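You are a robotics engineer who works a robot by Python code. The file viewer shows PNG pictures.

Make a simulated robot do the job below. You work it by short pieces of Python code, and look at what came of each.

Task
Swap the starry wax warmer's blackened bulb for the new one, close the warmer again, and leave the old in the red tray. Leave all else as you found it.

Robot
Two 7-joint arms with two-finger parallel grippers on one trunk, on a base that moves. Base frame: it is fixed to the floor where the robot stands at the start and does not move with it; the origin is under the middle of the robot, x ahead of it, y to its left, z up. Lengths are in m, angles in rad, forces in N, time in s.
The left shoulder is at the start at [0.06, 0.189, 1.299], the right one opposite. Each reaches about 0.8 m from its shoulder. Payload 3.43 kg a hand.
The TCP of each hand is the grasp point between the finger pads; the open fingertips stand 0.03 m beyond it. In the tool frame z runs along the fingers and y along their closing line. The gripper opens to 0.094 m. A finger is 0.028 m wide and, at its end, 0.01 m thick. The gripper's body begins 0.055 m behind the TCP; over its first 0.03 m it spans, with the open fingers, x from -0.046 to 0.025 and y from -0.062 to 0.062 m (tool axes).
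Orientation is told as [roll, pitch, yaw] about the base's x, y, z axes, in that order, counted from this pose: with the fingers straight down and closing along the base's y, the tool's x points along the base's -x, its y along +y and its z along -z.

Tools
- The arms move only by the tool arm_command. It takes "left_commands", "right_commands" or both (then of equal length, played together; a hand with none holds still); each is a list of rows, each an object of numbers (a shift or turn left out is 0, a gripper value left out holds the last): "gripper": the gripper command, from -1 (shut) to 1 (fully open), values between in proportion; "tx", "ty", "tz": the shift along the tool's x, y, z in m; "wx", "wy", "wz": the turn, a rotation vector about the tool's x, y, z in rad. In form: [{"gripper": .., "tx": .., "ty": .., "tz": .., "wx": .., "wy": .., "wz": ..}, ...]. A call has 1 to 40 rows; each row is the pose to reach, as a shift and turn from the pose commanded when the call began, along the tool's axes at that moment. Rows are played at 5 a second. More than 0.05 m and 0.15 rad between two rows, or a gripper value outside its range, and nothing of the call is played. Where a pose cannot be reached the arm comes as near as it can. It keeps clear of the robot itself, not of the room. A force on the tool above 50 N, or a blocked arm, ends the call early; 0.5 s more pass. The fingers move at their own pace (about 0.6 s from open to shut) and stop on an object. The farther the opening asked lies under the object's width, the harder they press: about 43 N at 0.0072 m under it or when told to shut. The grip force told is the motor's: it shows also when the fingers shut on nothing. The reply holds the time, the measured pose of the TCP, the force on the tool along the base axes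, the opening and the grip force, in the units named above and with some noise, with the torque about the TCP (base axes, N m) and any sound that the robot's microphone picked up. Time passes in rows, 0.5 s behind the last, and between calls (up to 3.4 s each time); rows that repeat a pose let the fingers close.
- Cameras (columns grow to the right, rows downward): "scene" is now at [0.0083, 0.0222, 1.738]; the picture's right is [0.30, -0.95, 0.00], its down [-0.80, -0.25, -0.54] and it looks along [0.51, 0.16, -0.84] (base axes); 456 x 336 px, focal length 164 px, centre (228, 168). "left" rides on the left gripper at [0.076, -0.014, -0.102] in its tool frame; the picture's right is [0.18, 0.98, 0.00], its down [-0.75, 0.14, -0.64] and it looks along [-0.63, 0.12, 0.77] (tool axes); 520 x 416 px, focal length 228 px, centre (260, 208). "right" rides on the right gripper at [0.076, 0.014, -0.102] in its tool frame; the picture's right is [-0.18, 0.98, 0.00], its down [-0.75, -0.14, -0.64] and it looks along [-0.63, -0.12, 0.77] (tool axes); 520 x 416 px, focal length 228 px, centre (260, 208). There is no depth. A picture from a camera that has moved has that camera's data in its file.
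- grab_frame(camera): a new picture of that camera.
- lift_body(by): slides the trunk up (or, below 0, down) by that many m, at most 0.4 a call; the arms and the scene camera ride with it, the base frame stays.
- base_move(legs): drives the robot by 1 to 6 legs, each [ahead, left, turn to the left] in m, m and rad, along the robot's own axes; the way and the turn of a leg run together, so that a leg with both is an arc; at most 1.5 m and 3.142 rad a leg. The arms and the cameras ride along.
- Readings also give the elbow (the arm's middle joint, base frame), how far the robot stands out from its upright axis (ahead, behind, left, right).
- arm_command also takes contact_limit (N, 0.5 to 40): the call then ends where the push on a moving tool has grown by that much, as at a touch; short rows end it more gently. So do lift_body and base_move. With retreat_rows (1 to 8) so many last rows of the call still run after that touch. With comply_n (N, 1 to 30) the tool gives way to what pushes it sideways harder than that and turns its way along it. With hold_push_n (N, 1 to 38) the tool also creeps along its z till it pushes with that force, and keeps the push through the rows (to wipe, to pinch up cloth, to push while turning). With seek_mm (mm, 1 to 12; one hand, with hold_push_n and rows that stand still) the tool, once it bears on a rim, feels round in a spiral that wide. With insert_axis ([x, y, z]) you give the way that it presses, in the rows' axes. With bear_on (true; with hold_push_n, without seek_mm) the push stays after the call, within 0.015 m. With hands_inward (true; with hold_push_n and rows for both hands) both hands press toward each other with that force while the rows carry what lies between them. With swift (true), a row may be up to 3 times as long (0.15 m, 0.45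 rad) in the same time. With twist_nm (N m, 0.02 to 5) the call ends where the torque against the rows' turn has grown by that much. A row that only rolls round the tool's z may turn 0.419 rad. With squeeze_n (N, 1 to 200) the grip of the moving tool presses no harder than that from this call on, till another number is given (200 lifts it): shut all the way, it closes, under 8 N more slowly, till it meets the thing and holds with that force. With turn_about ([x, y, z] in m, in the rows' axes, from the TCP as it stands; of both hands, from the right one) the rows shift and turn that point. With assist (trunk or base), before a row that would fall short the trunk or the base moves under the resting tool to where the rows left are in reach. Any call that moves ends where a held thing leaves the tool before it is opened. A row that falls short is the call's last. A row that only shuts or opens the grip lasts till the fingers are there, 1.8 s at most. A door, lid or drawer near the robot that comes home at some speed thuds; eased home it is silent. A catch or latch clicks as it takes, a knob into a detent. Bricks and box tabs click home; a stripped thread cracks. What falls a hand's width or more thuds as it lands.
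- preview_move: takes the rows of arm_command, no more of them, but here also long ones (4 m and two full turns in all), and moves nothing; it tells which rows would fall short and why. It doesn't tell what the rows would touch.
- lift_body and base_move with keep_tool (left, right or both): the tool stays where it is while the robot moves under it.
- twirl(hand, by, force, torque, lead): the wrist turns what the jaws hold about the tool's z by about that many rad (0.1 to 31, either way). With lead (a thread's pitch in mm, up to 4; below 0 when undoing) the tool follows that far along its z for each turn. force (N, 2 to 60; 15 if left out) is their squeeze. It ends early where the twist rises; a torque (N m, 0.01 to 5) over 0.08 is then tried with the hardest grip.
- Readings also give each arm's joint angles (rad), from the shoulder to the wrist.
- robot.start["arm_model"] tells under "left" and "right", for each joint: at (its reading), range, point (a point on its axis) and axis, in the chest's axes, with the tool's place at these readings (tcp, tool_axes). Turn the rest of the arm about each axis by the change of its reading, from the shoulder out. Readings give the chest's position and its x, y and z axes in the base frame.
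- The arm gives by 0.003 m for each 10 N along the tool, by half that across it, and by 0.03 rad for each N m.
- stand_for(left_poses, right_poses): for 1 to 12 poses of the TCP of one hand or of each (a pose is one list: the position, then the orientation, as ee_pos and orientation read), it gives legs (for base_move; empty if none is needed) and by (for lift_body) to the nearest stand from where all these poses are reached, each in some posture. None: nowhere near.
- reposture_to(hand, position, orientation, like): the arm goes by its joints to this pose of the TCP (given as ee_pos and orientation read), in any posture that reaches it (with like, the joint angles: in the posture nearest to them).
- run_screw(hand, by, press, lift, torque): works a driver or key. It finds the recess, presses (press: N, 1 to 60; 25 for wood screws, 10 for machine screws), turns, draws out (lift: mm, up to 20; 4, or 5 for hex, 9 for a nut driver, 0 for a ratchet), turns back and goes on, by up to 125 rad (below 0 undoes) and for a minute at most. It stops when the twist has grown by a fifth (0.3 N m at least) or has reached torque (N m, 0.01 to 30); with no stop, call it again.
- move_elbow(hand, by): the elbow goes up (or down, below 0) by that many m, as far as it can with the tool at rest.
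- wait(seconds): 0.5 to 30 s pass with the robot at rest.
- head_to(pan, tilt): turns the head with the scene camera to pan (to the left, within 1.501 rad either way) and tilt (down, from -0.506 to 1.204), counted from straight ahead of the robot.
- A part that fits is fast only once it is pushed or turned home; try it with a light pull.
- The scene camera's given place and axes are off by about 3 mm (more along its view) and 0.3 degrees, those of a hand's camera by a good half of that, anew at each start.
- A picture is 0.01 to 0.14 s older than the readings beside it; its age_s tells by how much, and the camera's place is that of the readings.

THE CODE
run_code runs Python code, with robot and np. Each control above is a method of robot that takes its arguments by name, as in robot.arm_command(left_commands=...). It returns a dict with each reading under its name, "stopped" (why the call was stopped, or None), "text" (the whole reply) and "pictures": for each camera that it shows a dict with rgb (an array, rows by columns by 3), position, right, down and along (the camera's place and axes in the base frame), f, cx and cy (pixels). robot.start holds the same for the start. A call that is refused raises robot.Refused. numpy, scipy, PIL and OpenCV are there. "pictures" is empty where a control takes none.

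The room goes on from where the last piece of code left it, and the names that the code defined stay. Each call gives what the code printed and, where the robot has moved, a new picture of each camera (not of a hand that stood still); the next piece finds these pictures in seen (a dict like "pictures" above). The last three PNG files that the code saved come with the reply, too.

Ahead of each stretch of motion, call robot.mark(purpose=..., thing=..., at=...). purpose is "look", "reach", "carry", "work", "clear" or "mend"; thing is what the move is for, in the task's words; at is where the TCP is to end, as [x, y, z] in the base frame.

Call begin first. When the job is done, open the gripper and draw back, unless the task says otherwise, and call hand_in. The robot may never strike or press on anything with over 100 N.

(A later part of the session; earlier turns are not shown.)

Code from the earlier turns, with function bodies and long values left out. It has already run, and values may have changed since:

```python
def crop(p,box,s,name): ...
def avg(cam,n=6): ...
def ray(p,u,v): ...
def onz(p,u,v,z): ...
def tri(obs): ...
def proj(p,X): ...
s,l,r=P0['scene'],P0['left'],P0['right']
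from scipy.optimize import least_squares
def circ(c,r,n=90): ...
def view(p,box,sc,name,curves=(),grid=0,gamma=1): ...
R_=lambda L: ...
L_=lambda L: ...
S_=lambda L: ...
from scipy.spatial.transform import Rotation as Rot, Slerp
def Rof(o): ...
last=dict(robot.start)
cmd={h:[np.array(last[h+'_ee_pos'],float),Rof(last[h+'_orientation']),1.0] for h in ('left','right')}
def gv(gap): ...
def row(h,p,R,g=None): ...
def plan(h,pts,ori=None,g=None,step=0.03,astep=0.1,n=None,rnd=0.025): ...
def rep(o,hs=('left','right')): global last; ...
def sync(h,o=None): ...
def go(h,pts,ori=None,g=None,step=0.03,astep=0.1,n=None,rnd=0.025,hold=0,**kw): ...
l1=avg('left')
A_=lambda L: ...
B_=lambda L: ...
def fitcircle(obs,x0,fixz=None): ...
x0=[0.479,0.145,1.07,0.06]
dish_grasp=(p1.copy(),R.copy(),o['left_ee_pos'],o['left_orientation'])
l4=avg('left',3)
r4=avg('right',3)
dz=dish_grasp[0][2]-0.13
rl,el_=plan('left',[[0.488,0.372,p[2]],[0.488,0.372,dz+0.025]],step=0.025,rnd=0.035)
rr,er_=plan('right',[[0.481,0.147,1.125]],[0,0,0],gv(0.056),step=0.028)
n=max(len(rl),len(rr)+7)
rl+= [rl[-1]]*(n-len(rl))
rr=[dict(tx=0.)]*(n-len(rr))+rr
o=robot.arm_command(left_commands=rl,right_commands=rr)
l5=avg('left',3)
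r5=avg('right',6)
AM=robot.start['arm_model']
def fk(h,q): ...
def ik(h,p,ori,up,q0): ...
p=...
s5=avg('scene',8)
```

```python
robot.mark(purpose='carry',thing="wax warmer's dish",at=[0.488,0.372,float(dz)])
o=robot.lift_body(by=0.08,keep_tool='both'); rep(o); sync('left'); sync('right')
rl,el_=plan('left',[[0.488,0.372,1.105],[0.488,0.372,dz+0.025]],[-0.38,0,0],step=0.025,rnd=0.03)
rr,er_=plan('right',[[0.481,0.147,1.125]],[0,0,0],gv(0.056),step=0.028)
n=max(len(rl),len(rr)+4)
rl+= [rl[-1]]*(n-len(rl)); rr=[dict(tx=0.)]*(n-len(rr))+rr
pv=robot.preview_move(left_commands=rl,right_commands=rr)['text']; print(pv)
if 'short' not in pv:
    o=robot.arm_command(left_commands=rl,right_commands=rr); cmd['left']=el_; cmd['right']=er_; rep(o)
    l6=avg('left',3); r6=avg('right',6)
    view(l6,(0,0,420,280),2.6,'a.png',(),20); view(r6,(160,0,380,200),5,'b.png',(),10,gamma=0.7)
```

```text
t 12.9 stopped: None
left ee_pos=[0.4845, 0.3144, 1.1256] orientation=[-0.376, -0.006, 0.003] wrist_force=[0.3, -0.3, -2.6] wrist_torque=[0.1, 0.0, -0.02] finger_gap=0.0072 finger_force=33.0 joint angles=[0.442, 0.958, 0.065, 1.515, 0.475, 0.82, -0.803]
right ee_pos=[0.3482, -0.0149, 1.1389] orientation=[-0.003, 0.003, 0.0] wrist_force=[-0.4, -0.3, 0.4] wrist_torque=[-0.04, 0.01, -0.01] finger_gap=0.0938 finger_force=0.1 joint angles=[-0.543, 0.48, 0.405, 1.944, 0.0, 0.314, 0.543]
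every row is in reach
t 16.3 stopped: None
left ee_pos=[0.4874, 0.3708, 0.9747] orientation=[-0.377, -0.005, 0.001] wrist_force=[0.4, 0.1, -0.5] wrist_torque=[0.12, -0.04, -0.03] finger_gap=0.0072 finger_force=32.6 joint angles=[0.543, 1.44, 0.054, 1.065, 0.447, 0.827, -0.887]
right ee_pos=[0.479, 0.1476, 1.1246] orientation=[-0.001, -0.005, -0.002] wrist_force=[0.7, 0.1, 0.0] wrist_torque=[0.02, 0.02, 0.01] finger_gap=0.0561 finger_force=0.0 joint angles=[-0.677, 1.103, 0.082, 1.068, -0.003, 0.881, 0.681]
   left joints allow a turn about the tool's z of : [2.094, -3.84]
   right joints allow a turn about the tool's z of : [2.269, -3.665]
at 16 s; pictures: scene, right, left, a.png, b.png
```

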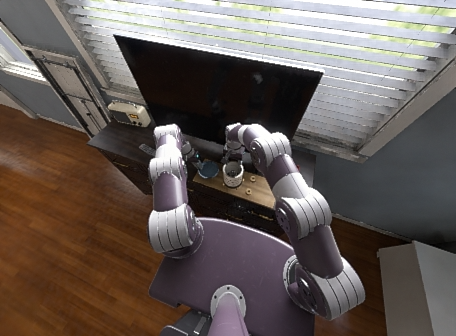

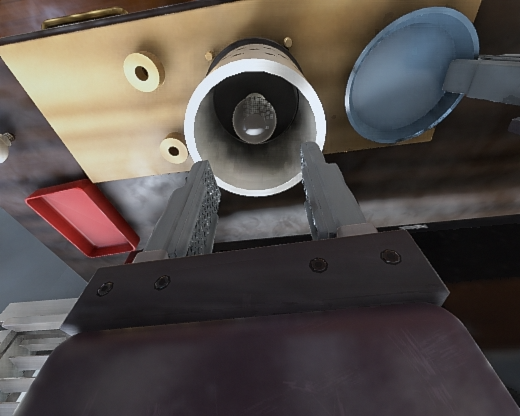

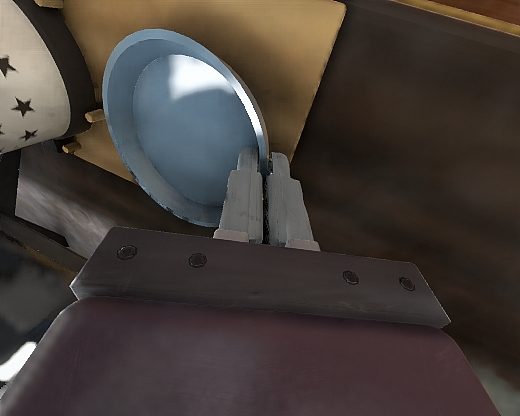

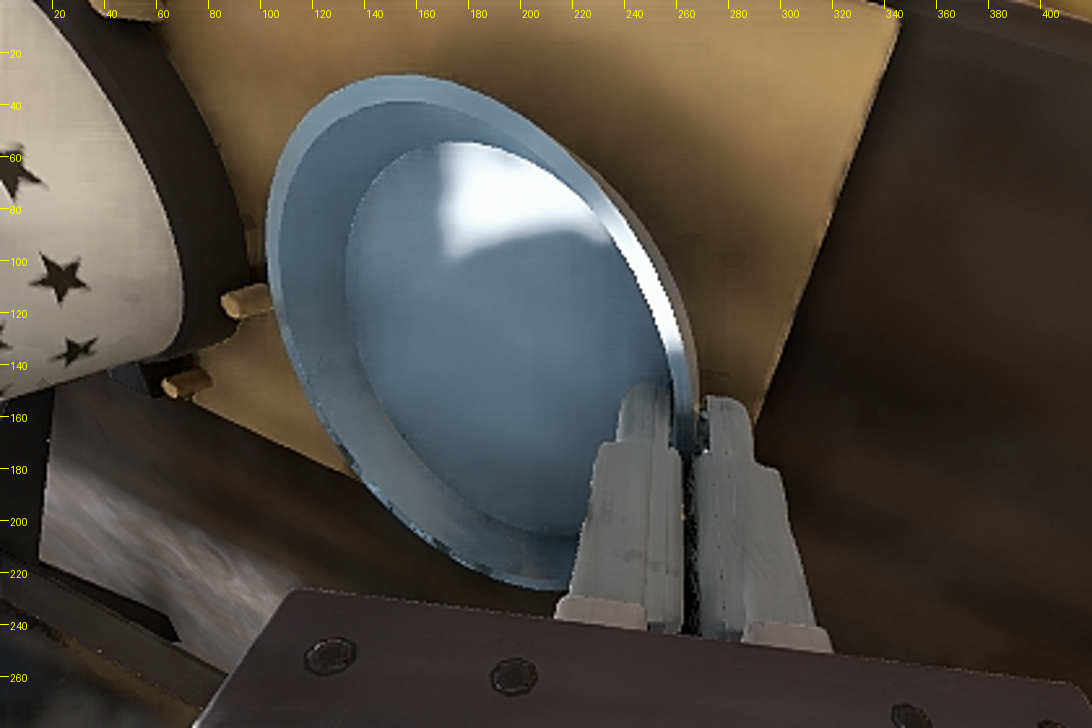

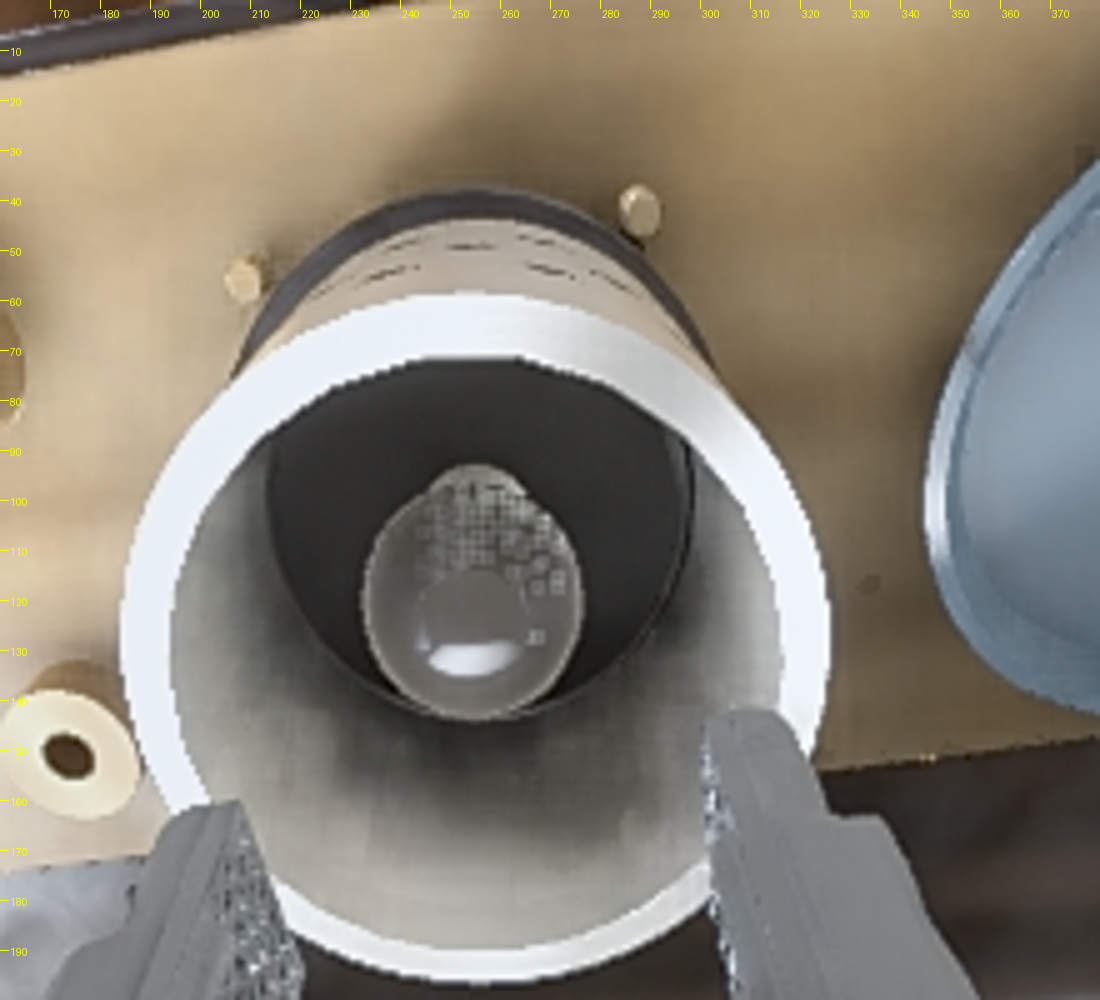

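```python
C_=lambda L:[(160+a/5,b/5) for a,b in L]; D_=lambda L:[(330+a/6,110+b/6) for a,b in L]; E_=lambda L:[(80+a/3,b/3) for a,b in L]; F_=lambda L:[(a/2.6,b/2.6) for a,b in L]
so=fitcircle([(r6,C_([(475,291),(330,318),(230,380),(150,495),(119,630),(145,770),(300,935),(480,984),(650,940),(815,745),(831,640),(800,495),(715,375),(610,315)])),(r5,D_([(450,475),(560,433),(690,413),(800,432),(870,480),(893,550),(860,640),(790,715)])),(l5,F_([(265,7),(210,45),(190,130),(215,235),(260,300),(340,40)]))],[0.48,0.147,1.05,0.057]);print('sleeve outer',so)
si=fitcircle([(r6,C_([(475,358),(350,382),(265,440),(200,520),(170,640),(190,760),(330,915),(480,952),(640,910),(780,640),(755,525),(690,440),(600,383)]))],[0.48,0.147,1.05,0.05],so[0][2]);print('inner',si)
for z in (0.94,0.95,0.96): print(fitcircle([(r6,C_([(267,460),(275,560),(320,650),(375,697),(580,693),(640,640),(685,555),(695,470)]))],[0.48,0.147,1.05,0.05],z))
def sphere(p,pts):
    D=np.array([ray(p,u,v)[1] for u,v in pts]); n=np.linalg.lstsq(D,np.ones(len(D)),rcond=None)[0]; c=1/np.linalg.norm(n); n*=c
    return np.array(p['position']),n,np.sqrt(1-c*c),np.round((np.arccos(D@n)-np.arccos(c))*p['f'],2)
o_,n_,sn,e=sphere(r6,C_([(362,600),(375,540),(405,503),(555,520),(584,600),(565,672),(520,712),(475,722),(420,707),(378,660)]));print(e)
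for z in (0.99,1.0,1.005,1.01,1.02):
    t=(z-o_[2])/n_[2]; c=o_+n_*t; print(z,c.round(4),'r',round(t*sn,4),[round(float(np.linalg.norm(np.cross(c-ray(r5,u,v)[0],ray(r5,u,v)[1]))),4) for u,v in D_([(540,480),(548,525),(535,570)])])
o_,n_,sn,e=sphere(l1,[(a/12,b/12) for a,b in [(150,10),(300,50),(420,135),(535,370),(480,455),(380,480),(220,440),(100,365),(10,220),(15,65)]]);print(e)
for z in (0.95,0.9565,0.96):
    t=(z-o_[2])/n_[2]; print('new',(o_+n_*t).round(4),t*sn)
# finger profile in the plane tool x=+0.014
Rr=Rof(last['right_orientation']);pr=np.array(last['right_ee_pos'])
for nm,(u,v) in dict(tipin=(300.6,142.6),tipout=(316,143),step_in=(325.5,163),step_out=(336,163.5),up=(355.5,199.5),top=(367,222)).items():
    o2,d=ray(r6,u,v); o2=Rr.T@(o2-pr); d=Rr.T@d; print(nm,(o2+d*(0.014-o2[0])/d[0]).round(4))
view(l6,(0,90,130,230),7,'a.png',(),10,gamma=0.6); view(r6,(110,120,410,290),3.8,'b.png',(),10,gamma=0.7)
```

```text
sleeve outer (array([0.4805, 0.1461, 1.048 , 0.0575]), 1.77)
inner (array([0.4796, 0.1456, 1.048 , 0.0498]), 0.33)
(array([0.4808, 0.144 , 0.94  , 0.0507]), 0.53)
(array([0.478 , 0.1447, 0.95  , 0.0489]), 0.53)
(array([0.4753, 0.1454, 0.96  , 0.0471]), 0.53)
[-0.19  0.16  0.26 -0.06 -0.28  0.08  0.19  0.12  0.08 -0.37]
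0.99 [0.4831 0.1432 0.99  ] r 0.023 [0.0299, 0.0318, 0.033]
1.0 [0.4797 0.1441 1.    ] r 0.022 [0.0247, 0.0254, 0.0261]
1.005 [0.478  0.1445 1.005 ] r 0.0215 [0.0224, 0.0223, 0.0227]
1.01 [0.4763 0.1449 1.01  ] r 0.021 [0.0204, 0.0193, 0.0192]
1.02 [0.4729 0.1458 1.02  ] r 0.02 [0.0176, 0.0139, 0.0124]
[-0.17  0.02  0.15  0.21 -0.15 -0.31 -0.06  0.44 -0.03 -0.12]
new [ 0.4711 -0.2132  0.95  ] 0.022465197918106215
new [ 0.4695 -0.2025  0.9565] 0.02194701556726274
new [ 0.4687 -0.1967  0.96  ] 0.021667994301423948
tipin [0.014  0.0295 0.0293]
tipout [0.014  0.0379 0.0252]
step_in [0.014  0.0382 0.0011]
step_out [ 0.014   0.0428 -0.001 ]
up [ 0.014   0.0431 -0.0303]
top [ 0.014   0.0429 -0.0433]
at 16 s; pictures: a.png, b.png
```

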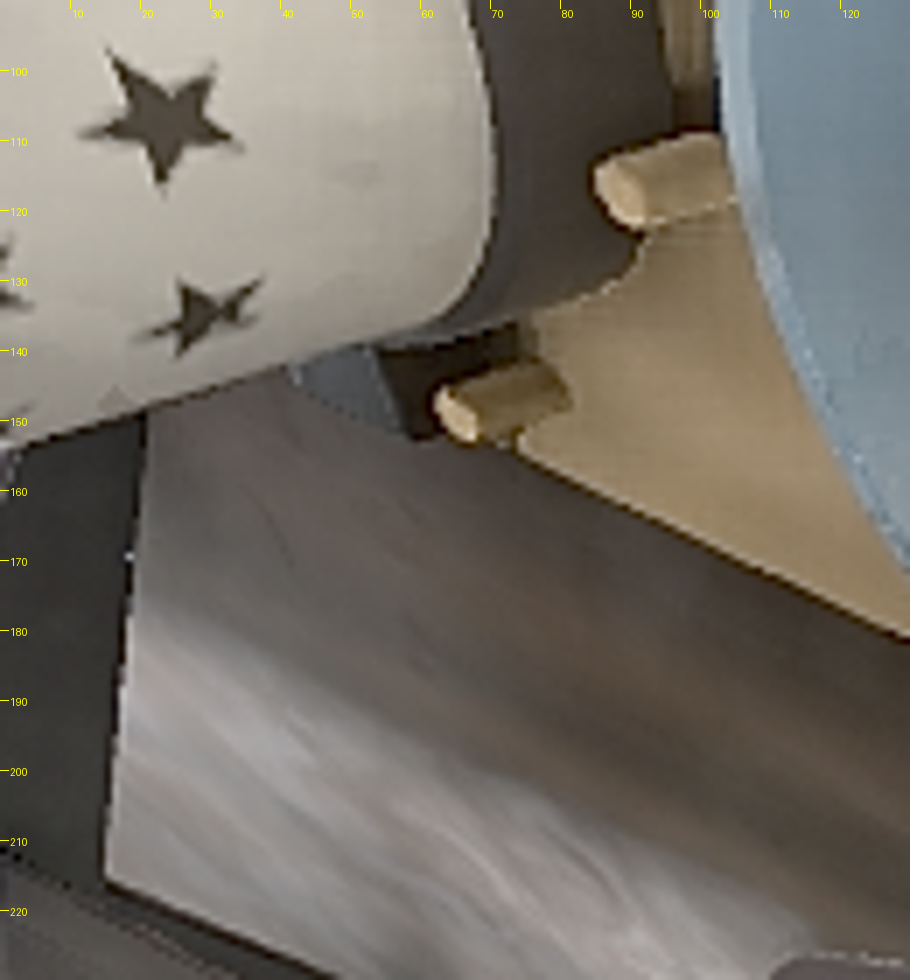

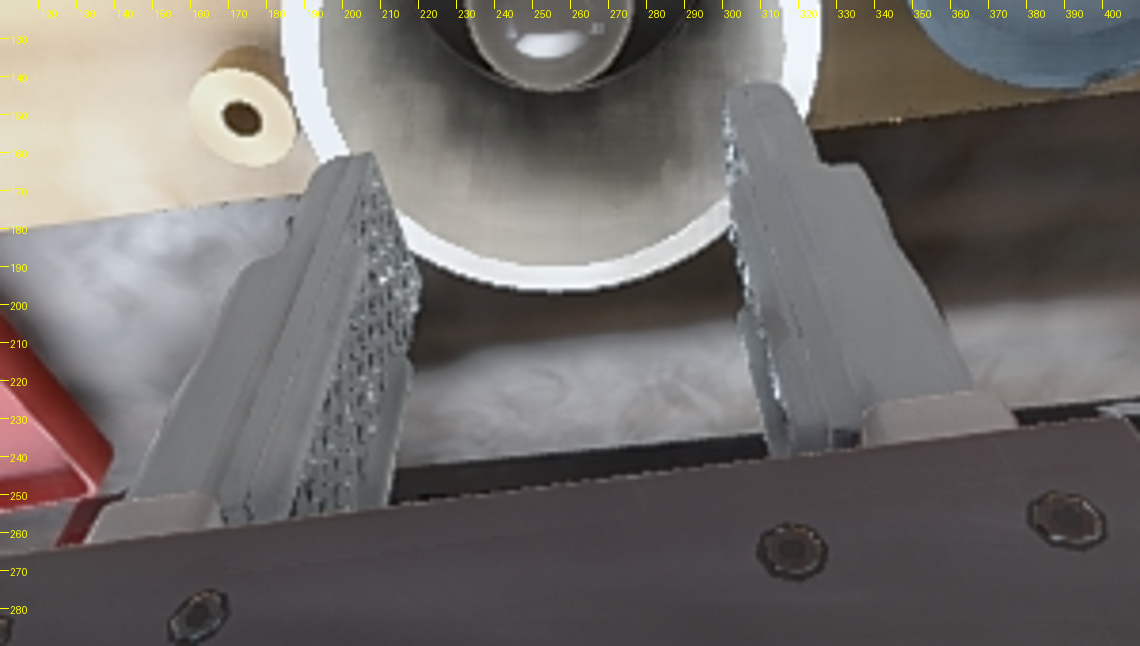

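```python
robot.mark(purpose='reach',thing='blackened bulb',at=[0.479,0.145,1.018])
rows,_=plan('right',[[0.4795,0.1445,1.088]],[0,0,-1.6],gv(0.054),astep=0.115)
pv=robot.preview_move(right_commands=rows)['text']; print(pv)
if 'short' not in pv:
    o=go('right',[[0.4795,0.1445,1.088]],[0,0,-1.6],gv(0.054),astep=0.14)
    r7=avg('right',8); view(r7,(150,0,370,240),4.5,'b.png',(),10,gamma=0.7)
```

```text
every row is in reach
t 19.5 stopped: None
right ee_pos=[0.4804, 0.1447, 1.0873] orientation=[0.005, -0.002, -1.599] wrist_force=[0.7, 0.3, -0.2] wrist_torque=[0.02, -0.01, 0.02] finger_gap=0.0532 finger_force=0.0 joint angles=[-0.67, 1.168, 0.115, 1.021, -0.002, 0.834, 2.272]
   right joints allow a turn about the tool's z of : [0.698, -5.236]
at 20 s; pictures: scene, right, b.png
```

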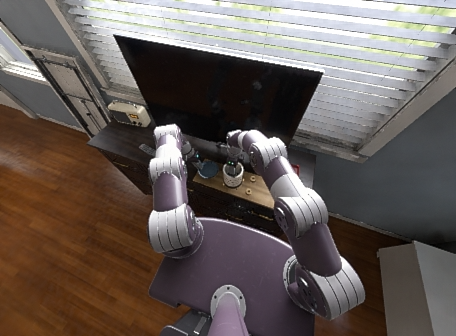

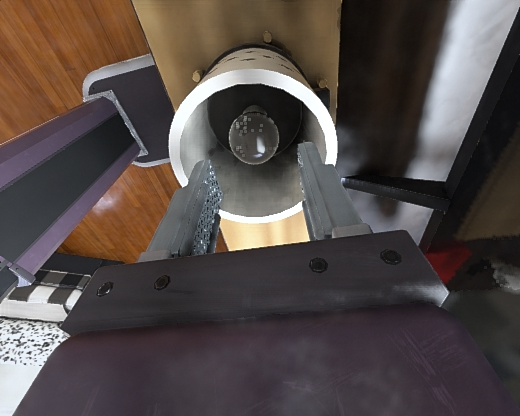

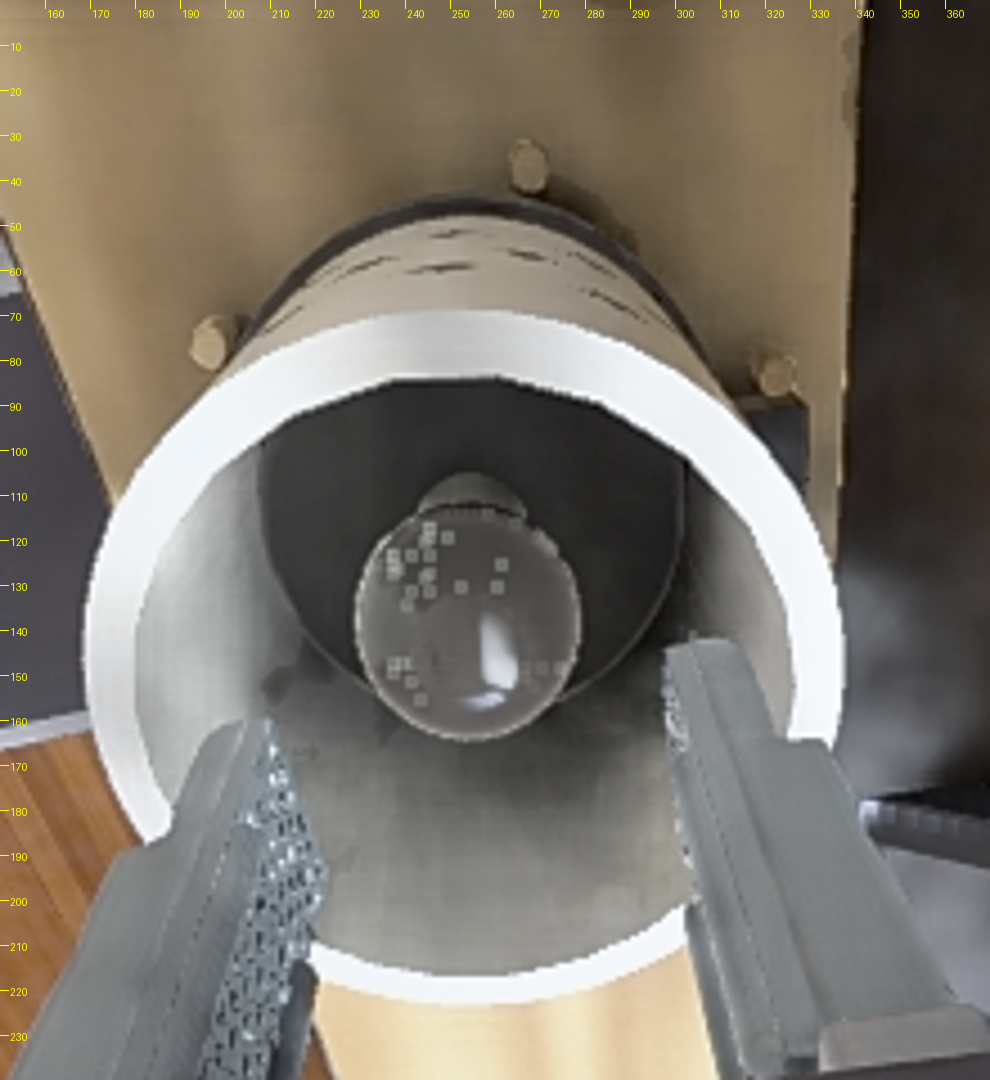

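```python
G_=lambda L:[(150+a/4.5,b/4.5) for a,b in L]
b7=G_([(355,622),(365,570),(395,532),(540,533),(570,572),(581,622),(565,683),(525,726),(470,742),(415,728),(370,683)])
b6=C_([(362,600),(375,540),(405,503),(555,520),(584,600),(565,672),(520,712),(475,722),(420,707),(378,660)])
for p,b in ((r6,b6),(r7,b7)):
    o_,n_,sn,e=sphere(p,b);print(e)
    for z in (0.995,1.0,1.005):
        t=(z-o_[2])/n_[2]; print((o_+n_*t).round(4),'r',round(t*sn,4))
so7=G_([(465,309),(330,328),(215,385),(120,495),(82,650),(100,765),(140,840),(330,970),(470,1005),(620,972),(835,745),(846,660),(825,540),(745,412),(620,335)])
so6=C_([(475,291),(330,318),(230,380),(150,495),(119,630),(145,770),(300,935),(480,984),(650,940),(815,745),(831,640),(800,495),(715,375),(610,315)])
for z in (1.044,1.048): print(fitcircle([(r6,so6)],x0,z),fitcircle([(r7,so7)],x0,z))
Rr=Rof(last['right_orientation']);pr=np.array(last['right_ee_pos'])
def toolcam(h):
    sg=1 if h=='right' else -1
    al=np.array([-0.6314,-0.1195*sg,0.7662]); ri=np.array([-0.1842*sg,0.9829,0.0]); al/=np.linalg.norm(al); ri-=al*(al@ri); ri/=np.linalg.norm(ri)
    return dict(position=np.array([0.076,0.014*sg,-0.102]),right=ri,down=np.cross(al,ri),along=al,f=227.6,cx=260.,cy=208.)
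tc=toolcam('right')
for (u,v) in G_([(665,646),(271,718),(327,872)]):
    print(onz(tc,u,v,0.03).round(4))
rs=[robot.grab_frame(camera='right') for i in range(5)]
print([x.get('right_ee_pos') for x in rs],[x['pictures']['right']['position'] for x in rs])
print(Rr.T@(r7['position']-pr),Rr.T@r7['along'],Rr.T@r7['right'])
```

```text
[-0.19  0.16  0.26 -0.06 -0.28  0.08  0.19  0.12  0.08 -0.37]
[0.4814 0.1436 0.995 ] r 0.0225
[0.4797 0.1441 1.    ] r 0.022
[0.478  0.1445 1.005 ] r 0.0215
[-0.18  0.16 -0.05 -0.04  0.11  0.02 -0.17  0.03  0.07  0.04  0.01]
[0.4731 0.1407 0.995 ] r 0.0222
[0.4737 0.1428 1.    ] r 0.0217
[0.4742 0.1449 1.005 ] r 0.0211
(array([0.481 , 0.1451, 1.044 , 0.0587]), 0.37) (array([0.4745, 0.1436, 1.044 , 0.0589]), 0.84)
(array([0.4793, 0.1455, 1.048 , 0.0574]), 0.37) (array([0.475 , 0.1458, 1.048 , 0.0572]), 0.84)
[0.0135 0.0256 0.03  ]
[ 0.013  -0.0305  0.03  ]
[-0.0147 -0.0305  0.03  ]
[None, None, None, None, None] [array([0.4954, 0.2209, 1.189 ]), array([0.4954, 0.2209, 1.189 ]), array([0.4954, 0.2209, 1.189 ]), array([0.4954, 0.2209, 1.189 ]), array([0.4954, 0.2209, 1.189 ])]
[ 0.07638914  0.0133543  -0.10178748] [-0.63028922 -0.11986561  0.76707238] [-0.18345806  0.98296268  0.00278174]
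at 20 s; pictures: none, as the robot has not moved
```

```python
o=go('right',[[0.4762,0.1463,1.075],[0.476,0.1462,1.017]],step=0.02,contact_limit=6)
r8=avg('right',6); view(r8,(150,60,370,280),4.5,'b.png',(),10,gamma=0.7)
```

```text
t 22.9 stopped: None
right ee_pos=[0.4775, 0.145, 1.0183] orientation=[0.005, -0.002, -1.597] wrist_force=[-0.7, 0.2, 0.1] wrist_torque=[0.03, 0.02, 0.01] finger_gap=0.0532 finger_force=0.0 joint angles=[-0.679, 1.342, 0.12, 0.902, -0.003, 0.771, 2.276]
   right joints allow a turn about the tool's z of : [0.698, -5.236]
at 23 s; pictures: scene, right, b.png
```

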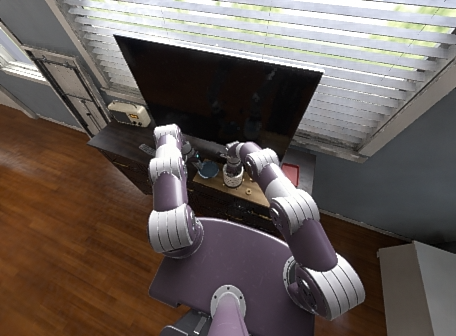

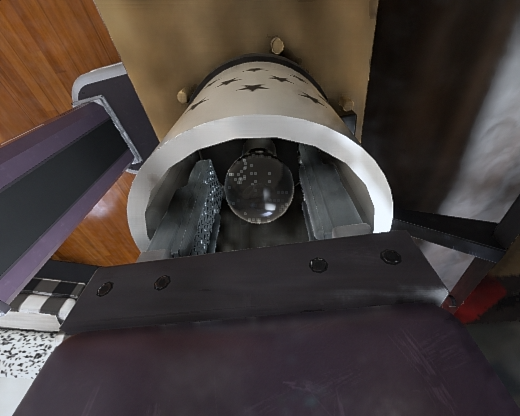

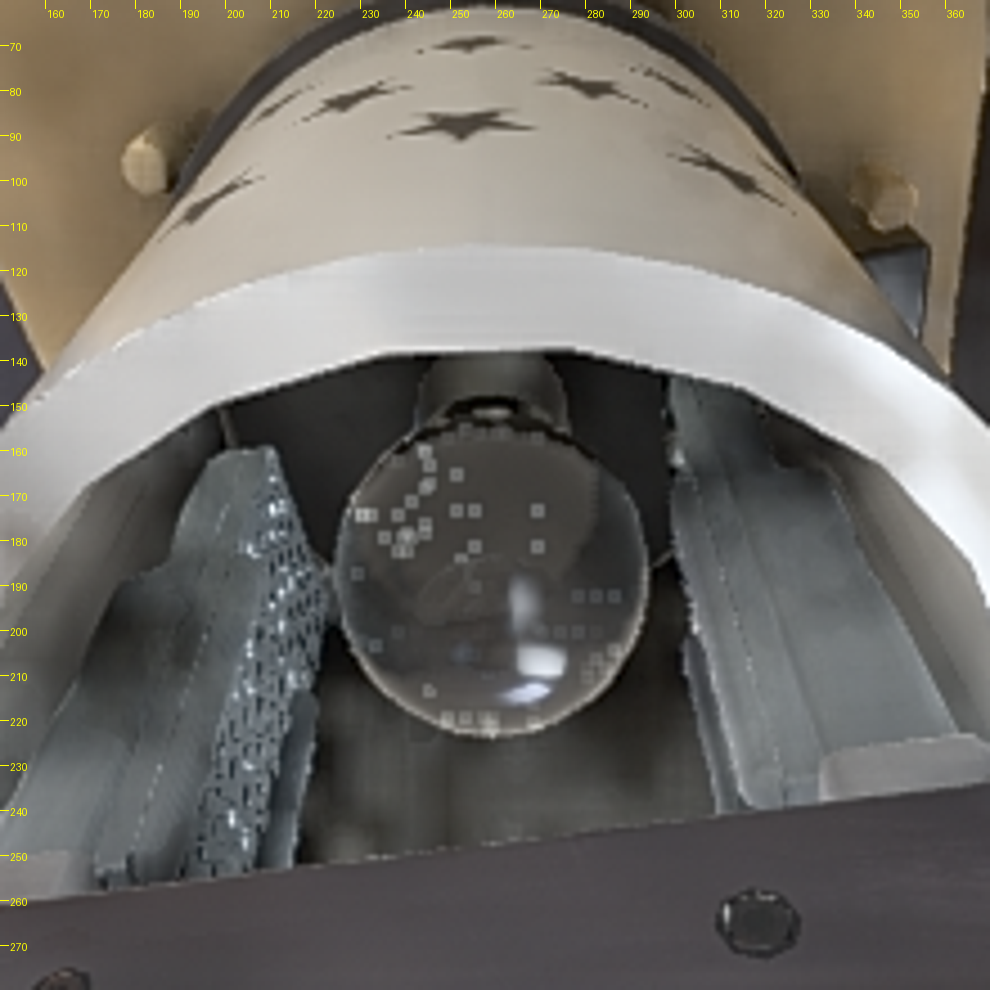

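```python
H_=lambda L:[(150+a/4.5,60+b/4.5) for a,b in L]
b8=H_([(334,578),(350,505),(395,450),(600,462),(635,513),(650,578),(630,660),(575,717),(492,740),(410,717),(355,660)])
o_,n_,sn,e=sphere(tc,b8);print(e)
for rr_ in (0.021,0.0213,0.0215,0.022): print(rr_,(o_+n_*rr_/sn).round(4))
o8,n8,s8,_=sphere(r8,b8); o7,n7,s7,_=sphere(r7,b7)
t=np.linalg.lstsq(np.stack([n8,-n7],1),o7-o8,rcond=None)[0]; print(o8+n8*t[0],o7+n7*t[1],t*[s8,s7]); print(r8['position'],r8['along'])
```

```text
[-0.38  0.12  0.4   0.06 -0.29 -0.2   0.13  0.22  0.12  0.02 -0.21]
0.021 [-0.0017 -0.0012  0.0099]
0.0213 [-0.0028 -0.0014  0.0115]
0.0215 [-0.0035 -0.0015  0.0126]
0.022 [-0.0054 -0.0019  0.0152]
[0.47543893 0.1488097  1.01457078] [0.47534174 0.1488216  1.01457703] [0.01997724 0.01998103]
[0.4913 0.2223 1.1211] [-0.1322 -0.628  -0.7669]
at 23 s; pictures: none, as the robot has not moved
```

```python
p,R,_=cmd['right']; p1=np.array([0.4772,0.1470,1.019])
rows=[row('right',p1,R,-1)]*5
o=robot.arm_command(right_commands=rows,squeeze_n=12); cmd['right']=[p1,R,-1]; rep(o,('right',))
r9=avg('right',4); view(r9,(150,60,370,280),4.5,'b.png',(),10,gamma=0.7)
```

```text
t 24.1 stopped: None
right ee_pos=[0.4776, 0.1466, 1.021] orientation=[0.004, 0.002, -1.598] wrist_force=[-2.9, -0.8, 0.7] wrist_torque=[0.03, 0.01, 0.0] finger_gap=0.0396 finger_force=11.0 joint angles=[-0.677, 1.344, 0.119, 0.899, 0.0, 0.775, 2.274]
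   left_mean force : [0.04, 0.36, -1.91]
   right_mean force : [-0.67, 0.32, 0.22]
   right joints allow a turn about the tool's z of : [0.698, -5.236]
at 24 s; pictures: scene, right, b.png
```

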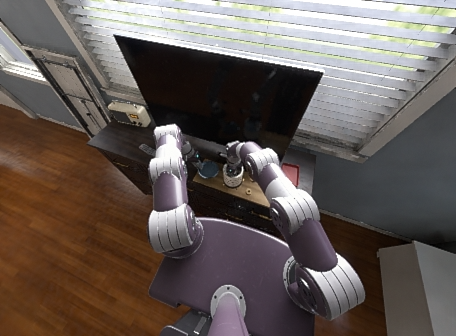

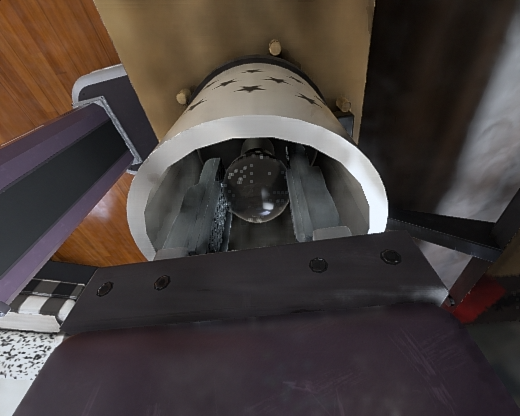

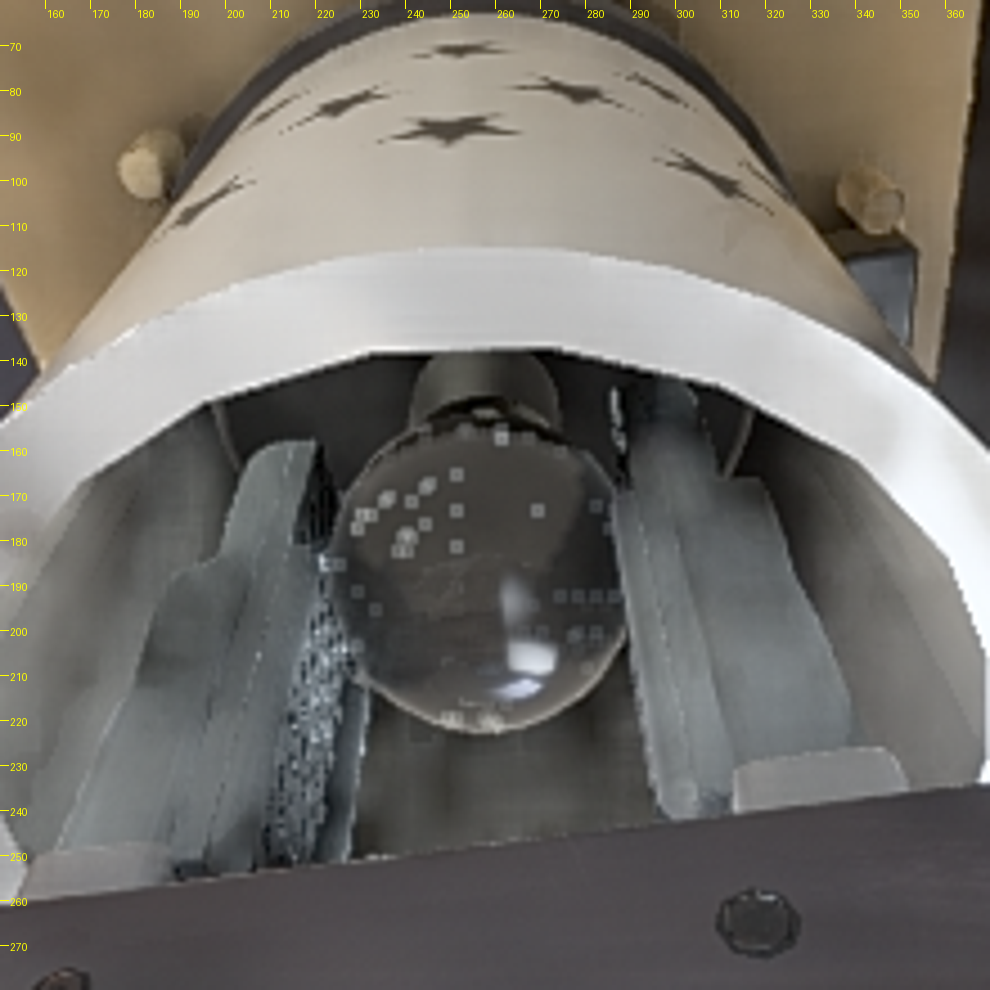

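```python
seat_pose=(np.array(o['right_ee_pos']),p1.copy())
robot.mark(purpose='work',thing='blackened bulb',at=[0.477,0.147,1.028])
o=robot.twirl(hand='right',by=-5.0,force=15,lead=-2.5); print(o['text']); last=o; sync('right')
r10=avg('right',4); view(r10,(150,60,370,280),4.5,'b.png',(),10,gamma=0.7)
```

```text
t: 44.2
left_ee_pos: [0.4875, 0.3708, 0.9746]
left_orientation: [-0.377, -0.005, 0.001]
left_wrist_force: [0.4, 0.6, -1.5]
left_mean force: [0.08, 0.07, -1.97]
left_wrist_torque: [0.12, -0.01, -0.01]
left_finger_gap: 0.0072
left_finger_force: 33.2
left_joint angles: [0.543, 1.442, 0.054, 1.065, 0.445, 0.827, -0.887]
left_elbow: [0.3337, 0.3536, 1.3749]
right_ee_pos: [0.4777, 0.1451, 1.0229]
right_orientation: [0.009, -0.008, 0.271]
right_wrist_force: [-1.0, 0.9, 0.1]
right_mean force: [-0.05, 0.29, 0.45]
right_wrist_torque: [0.0, -0.02, 0.01]
right_finger_gap: 0.0604
right_finger_force: 0.0
right_joint angles: [-0.672, 1.3, 0.19, 0.871, 0.007, 0.768, 0.396]
right_elbow: [0.3048, 0.006, 1.396]
trunk travel left (down, up): [-0.948, 0.042]
robot x, y, heading: [0.0003, 0.001, 0.001]
stands out: [0.541, 0.23, 0.507, 0.278]
chest position: [0.0028, 0.0023, 1.3751]
chest axes: [[1.0, 0.0, -0.0025], [0.0, 1.0, -0.0019], [0.0025, 0.0019, 1.0]]
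head pan, tilt: [0.307, 1.0]
fingers rolled: -4.992
strokes: 4
at 44 s; pictures: scene, right, b.png
```

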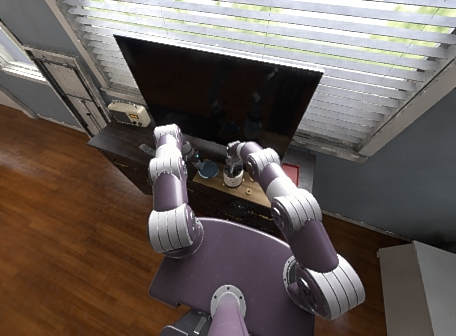

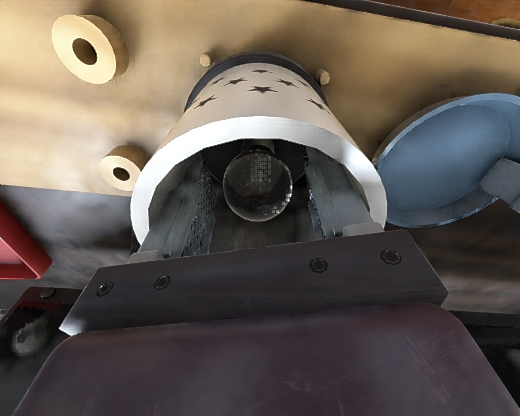

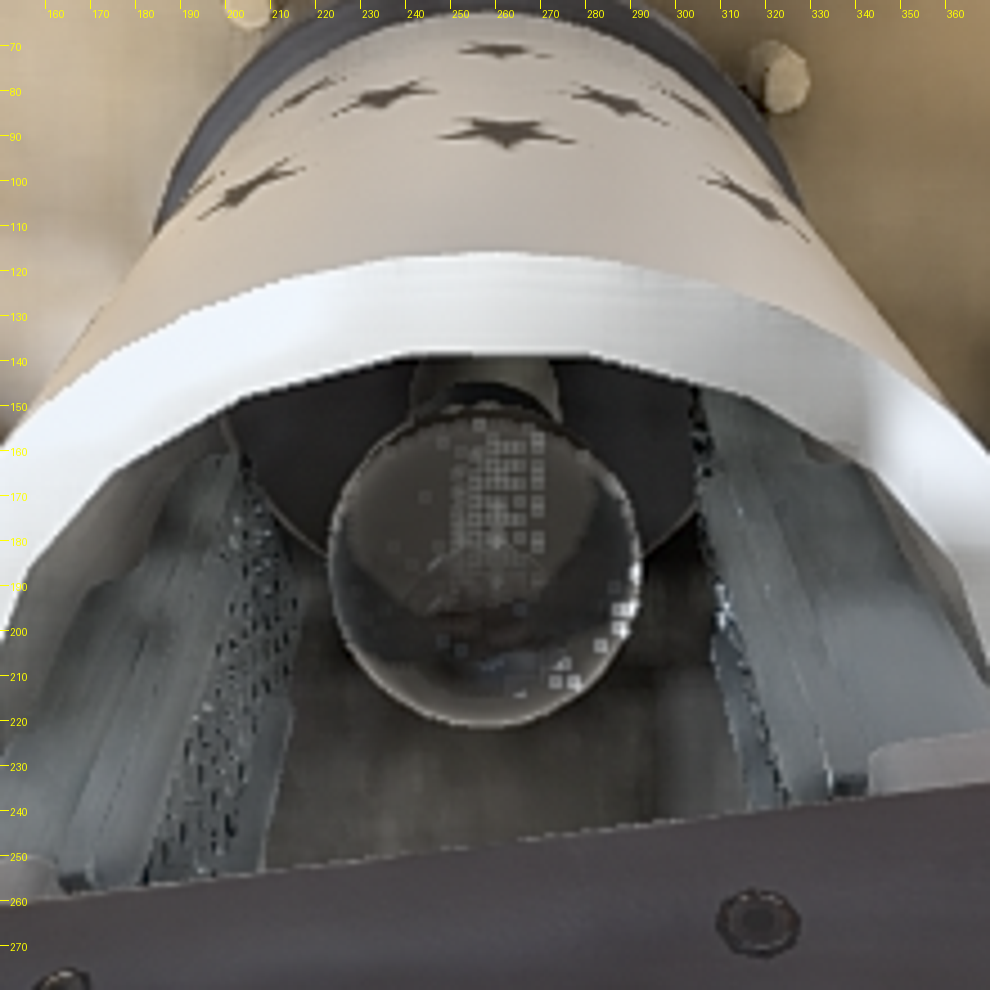

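```python
o=robot.twirl(hand='right',by=-25.0,force=15,lead=-2.5); print(o['text']); last=o; sync('right')
r11=avg('right',4); view(r11,(150,60,370,280),4.5,'b.png',(),10,gamma=0.7)
```

```text
t: 81.6
left_ee_pos: [0.4875, 0.3708, 0.9746]
left_orientation: [-0.377, -0.005, 0.001]
left_wrist_force: [0.3, 0.2, -1.8]
left_wrist_torque: [0.11, 0.0, 0.0]
left_finger_gap: 0.0072
left_finger_force: 33.1
left_joint angles: [0.543, 1.442, 0.054, 1.065, 0.445, 0.827, -0.885]
left_elbow: [0.3337, 0.3536, 1.3749]
right_ee_pos: [0.4771, 0.1451, 1.0326]
right_orientation: [-0.002, 0.002, -3.026]
right_wrist_force: [0.2, -0.2, -0.9]
right_wrist_torque: [0.0, 0.02, -0.02]
right_finger_gap: 0.0393
right_finger_force: 12.7
right_joint angles: [-0.674, 1.248, 0.264, 0.824, 0.002, 0.801, -2.583]
right_elbow: [0.3015, 0.0052, 1.4013]
trunk travel left (down, up): [-0.948, 0.042]
robot x, y, heading: [0.0003, 0.001, 0.001]
stands out: [0.582, 0.23, 0.507, 0.278]
chest position: [0.0029, 0.0023, 1.3751]
chest axes: [[1.0, 0.0, -0.0025], [0.0, 1.0, -0.002], [0.0025, 0.002, 1.0]]
head pan, tilt: [0.307, 1.0]
fingers rolled: -15.533
strokes: 6
stopped: it has come off its thread and is still held
at 82 s; pictures: scene, right, b.png
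```

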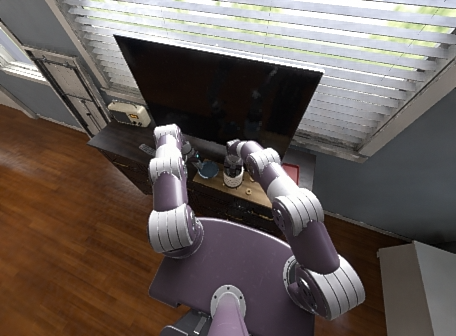

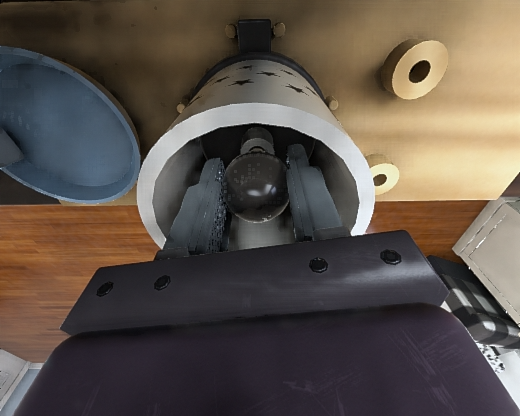

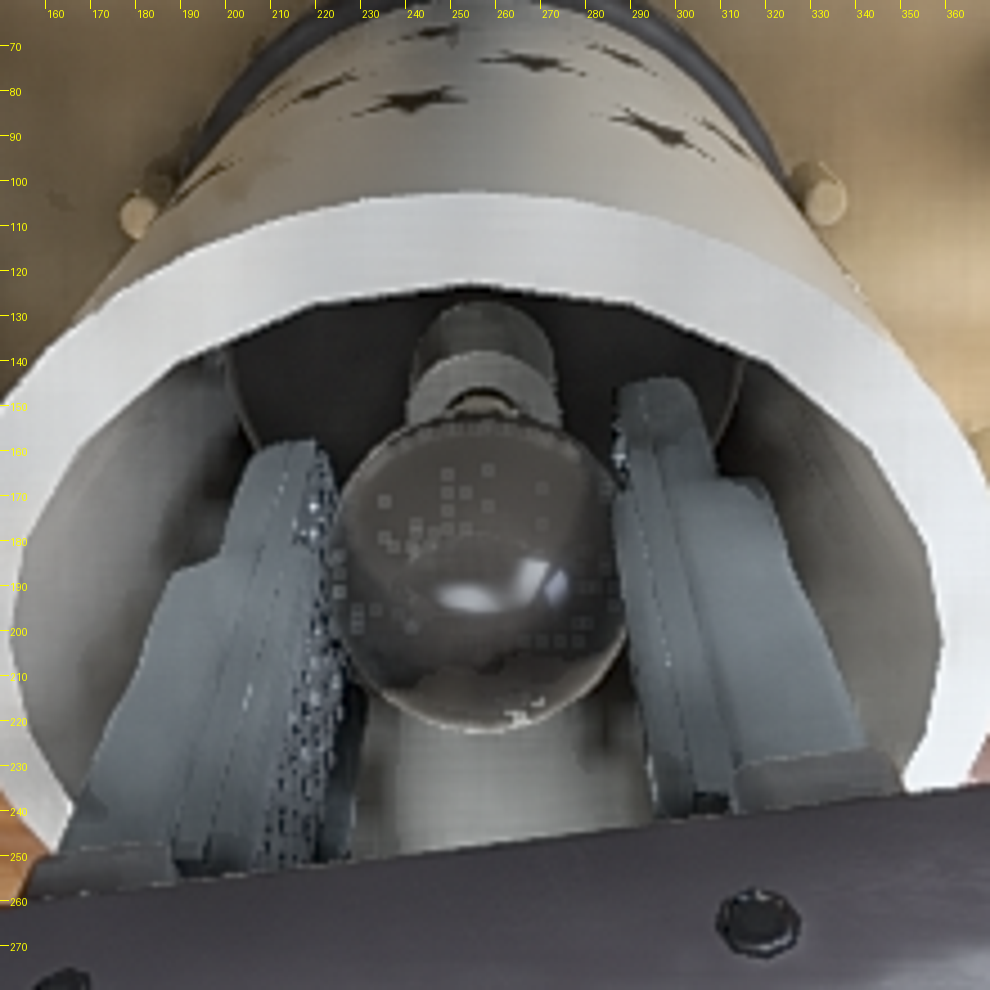

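```python
off_pose=(np.array(o['right_ee_pos']),np.array(o['right_orientation']))
def plane(p,a,b):
    o1,d1=ray(p,*a);_,d2=ray(p,*b);n=np.cross(d1,d2);n/=np.linalg.norm(n);return n,n@o1
pl=[plane(r7,(445,190),(510,85)),plane(r6,(430,226),(520,213)),plane(s,(208.6,133.6),(261.4,147.9)),plane(r,(465,260),(520,256.5))]
for y in (0.1,0.3):
    print('tv edge',y,np.linalg.lstsq(np.array([[n[0],n[2]] for n,c in pl]),np.array([c-n[1]*y for n,c in pl]),rcond=None)[:2])
cmd['right'][2]=-1
robot.mark(purpose='carry',thing='blackened bulb',at=[0.61,-0.187,0.955])
p,R,_=cmd['right']
rows,_=plan('right',[p+[0,0,0.1]],step=0.02); pv=robot.preview_move(right_commands=rows)['text']; print(pv)
if 'short' not in pv:
    o=go('right',[p+[0,0,0.1]],step=0.02)
    r12=avg('right',6); view(r12,(170,30,350,240),5,'b.png',(),10,gamma=0.7)
```

```text
tv edge 0.1 (array([0.68014553, 0.97891855]), array([0.00030248]))
tv edge 0.3 (array([0.70960003, 0.96527977]), array([0.00057255]))
every row is in reach
t 83.4 stopped: None
right ee_pos=[0.4769, 0.1448, 1.1327] orientation=[-0.003, 0.002, -3.026] wrist_force=[-0.4, -0.4, 0.1] wrist_torque=[0.0, 0.0, -0.01] finger_gap=0.0393 finger_force=12.9 joint angles=[-0.674, 0.993, 0.267, 0.972, 0.002, 0.904, -2.583]
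   right joints allow a turn about the tool's z of : [5.585, -0.349]
at 83 s; pictures: scene, right, b.png
```

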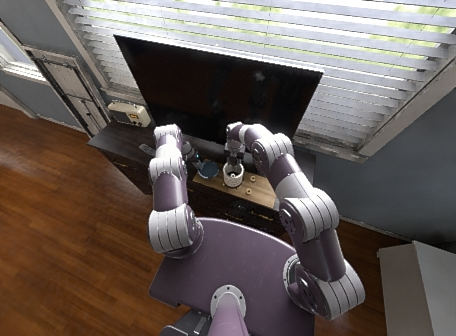

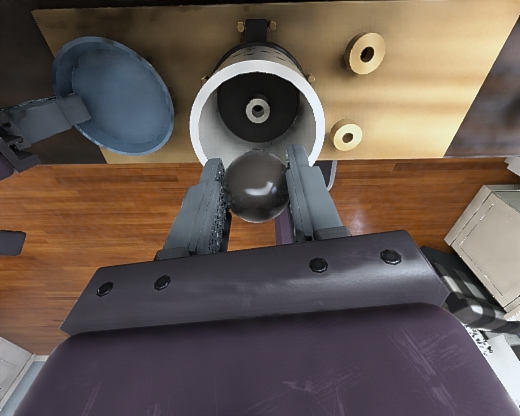

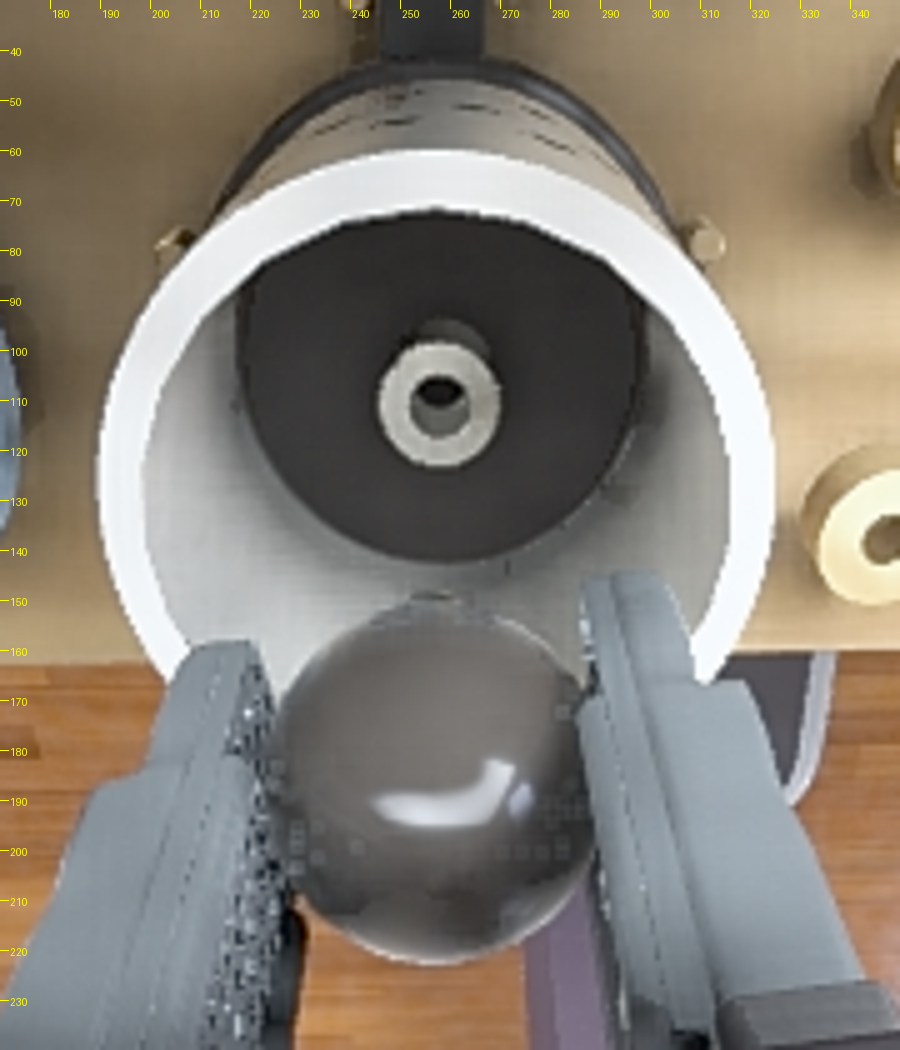

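```python
I_=lambda L:[(170+a/5,30+b/5) for a,b in L]
sk=I_([(440,341),(395,360),(378,403),(397,448),(440,466),(484,447),(501,403),(483,358)])
for z in (0.97,0.98,0.99): print(fitcircle([(r12,sk)],[0.477,0.146,0.98,0.013],z),fitcircle([(r11,H_([(482,351),(440,362),(412,390),(405,415),(525,362),(552,388),(560,415)]))],[0.477,0.146,0.98,0.013],z))
print('sleeve',fitcircle([(r12,I_([(440,149),(300,175),(200,245),(125,350),(96,480),(115,600),(160,680),(720,670),(765,570),(776,480),(745,345),(665,235),(560,170)]))],x0,1.048))
args=('right',[[0.55,-0.15,1.12],[0.592,-0.19,1.0]],[0,0.65,2.9])
rows,_=plan(*args,step=0.035,rnd=0.07); pv=robot.preview_move(right_commands=rows)['text']; print(pv)
if 'short' not in pv:
    o=go(*args,step=0.035,rnd=0.07)
    r13=avg('right',4); view(r13,(0,0,520,416),2.2,'b.png',(),20,gamma=0.8)
```

```text
(array([0.4749, 0.1488, 0.97  , 0.0136]), 0.13) (array([0.4718, 0.1491, 0.97  , 0.0137]), 0.1)
(array([0.4778, 0.1484, 0.98  , 0.0131]), 0.13) (array([0.4768, 0.1486, 0.98  , 0.0128]), 0.1)
(array([0.4808, 0.1481, 0.99  , 0.0126]), 0.13) (array([0.4818, 0.1481, 0.99  , 0.012 ]), 0.1)
sleeve (array([0.4751, 0.1485, 1.048 , 0.0573]), 0.37)
every row is in reach
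t 87.2 stopped: None
right ee_pos=[0.5928, -0.1918, 0.9994] orientation=[-0.001, 0.643, 2.899] wrist_force=[0.3, -0.6, -0.6] wrist_torque=[-0.03, 0.02, -0.01] finger_gap=0.0393 finger_force=12.7 joint angles=[-0.065, 0.819, 1.443, 0.211, -1.332, 0.187, -1.567]
   right joints allow a turn about the tool's z of : [4.887, -2.618]
at 87 s; pictures: scene, right, b.png
```

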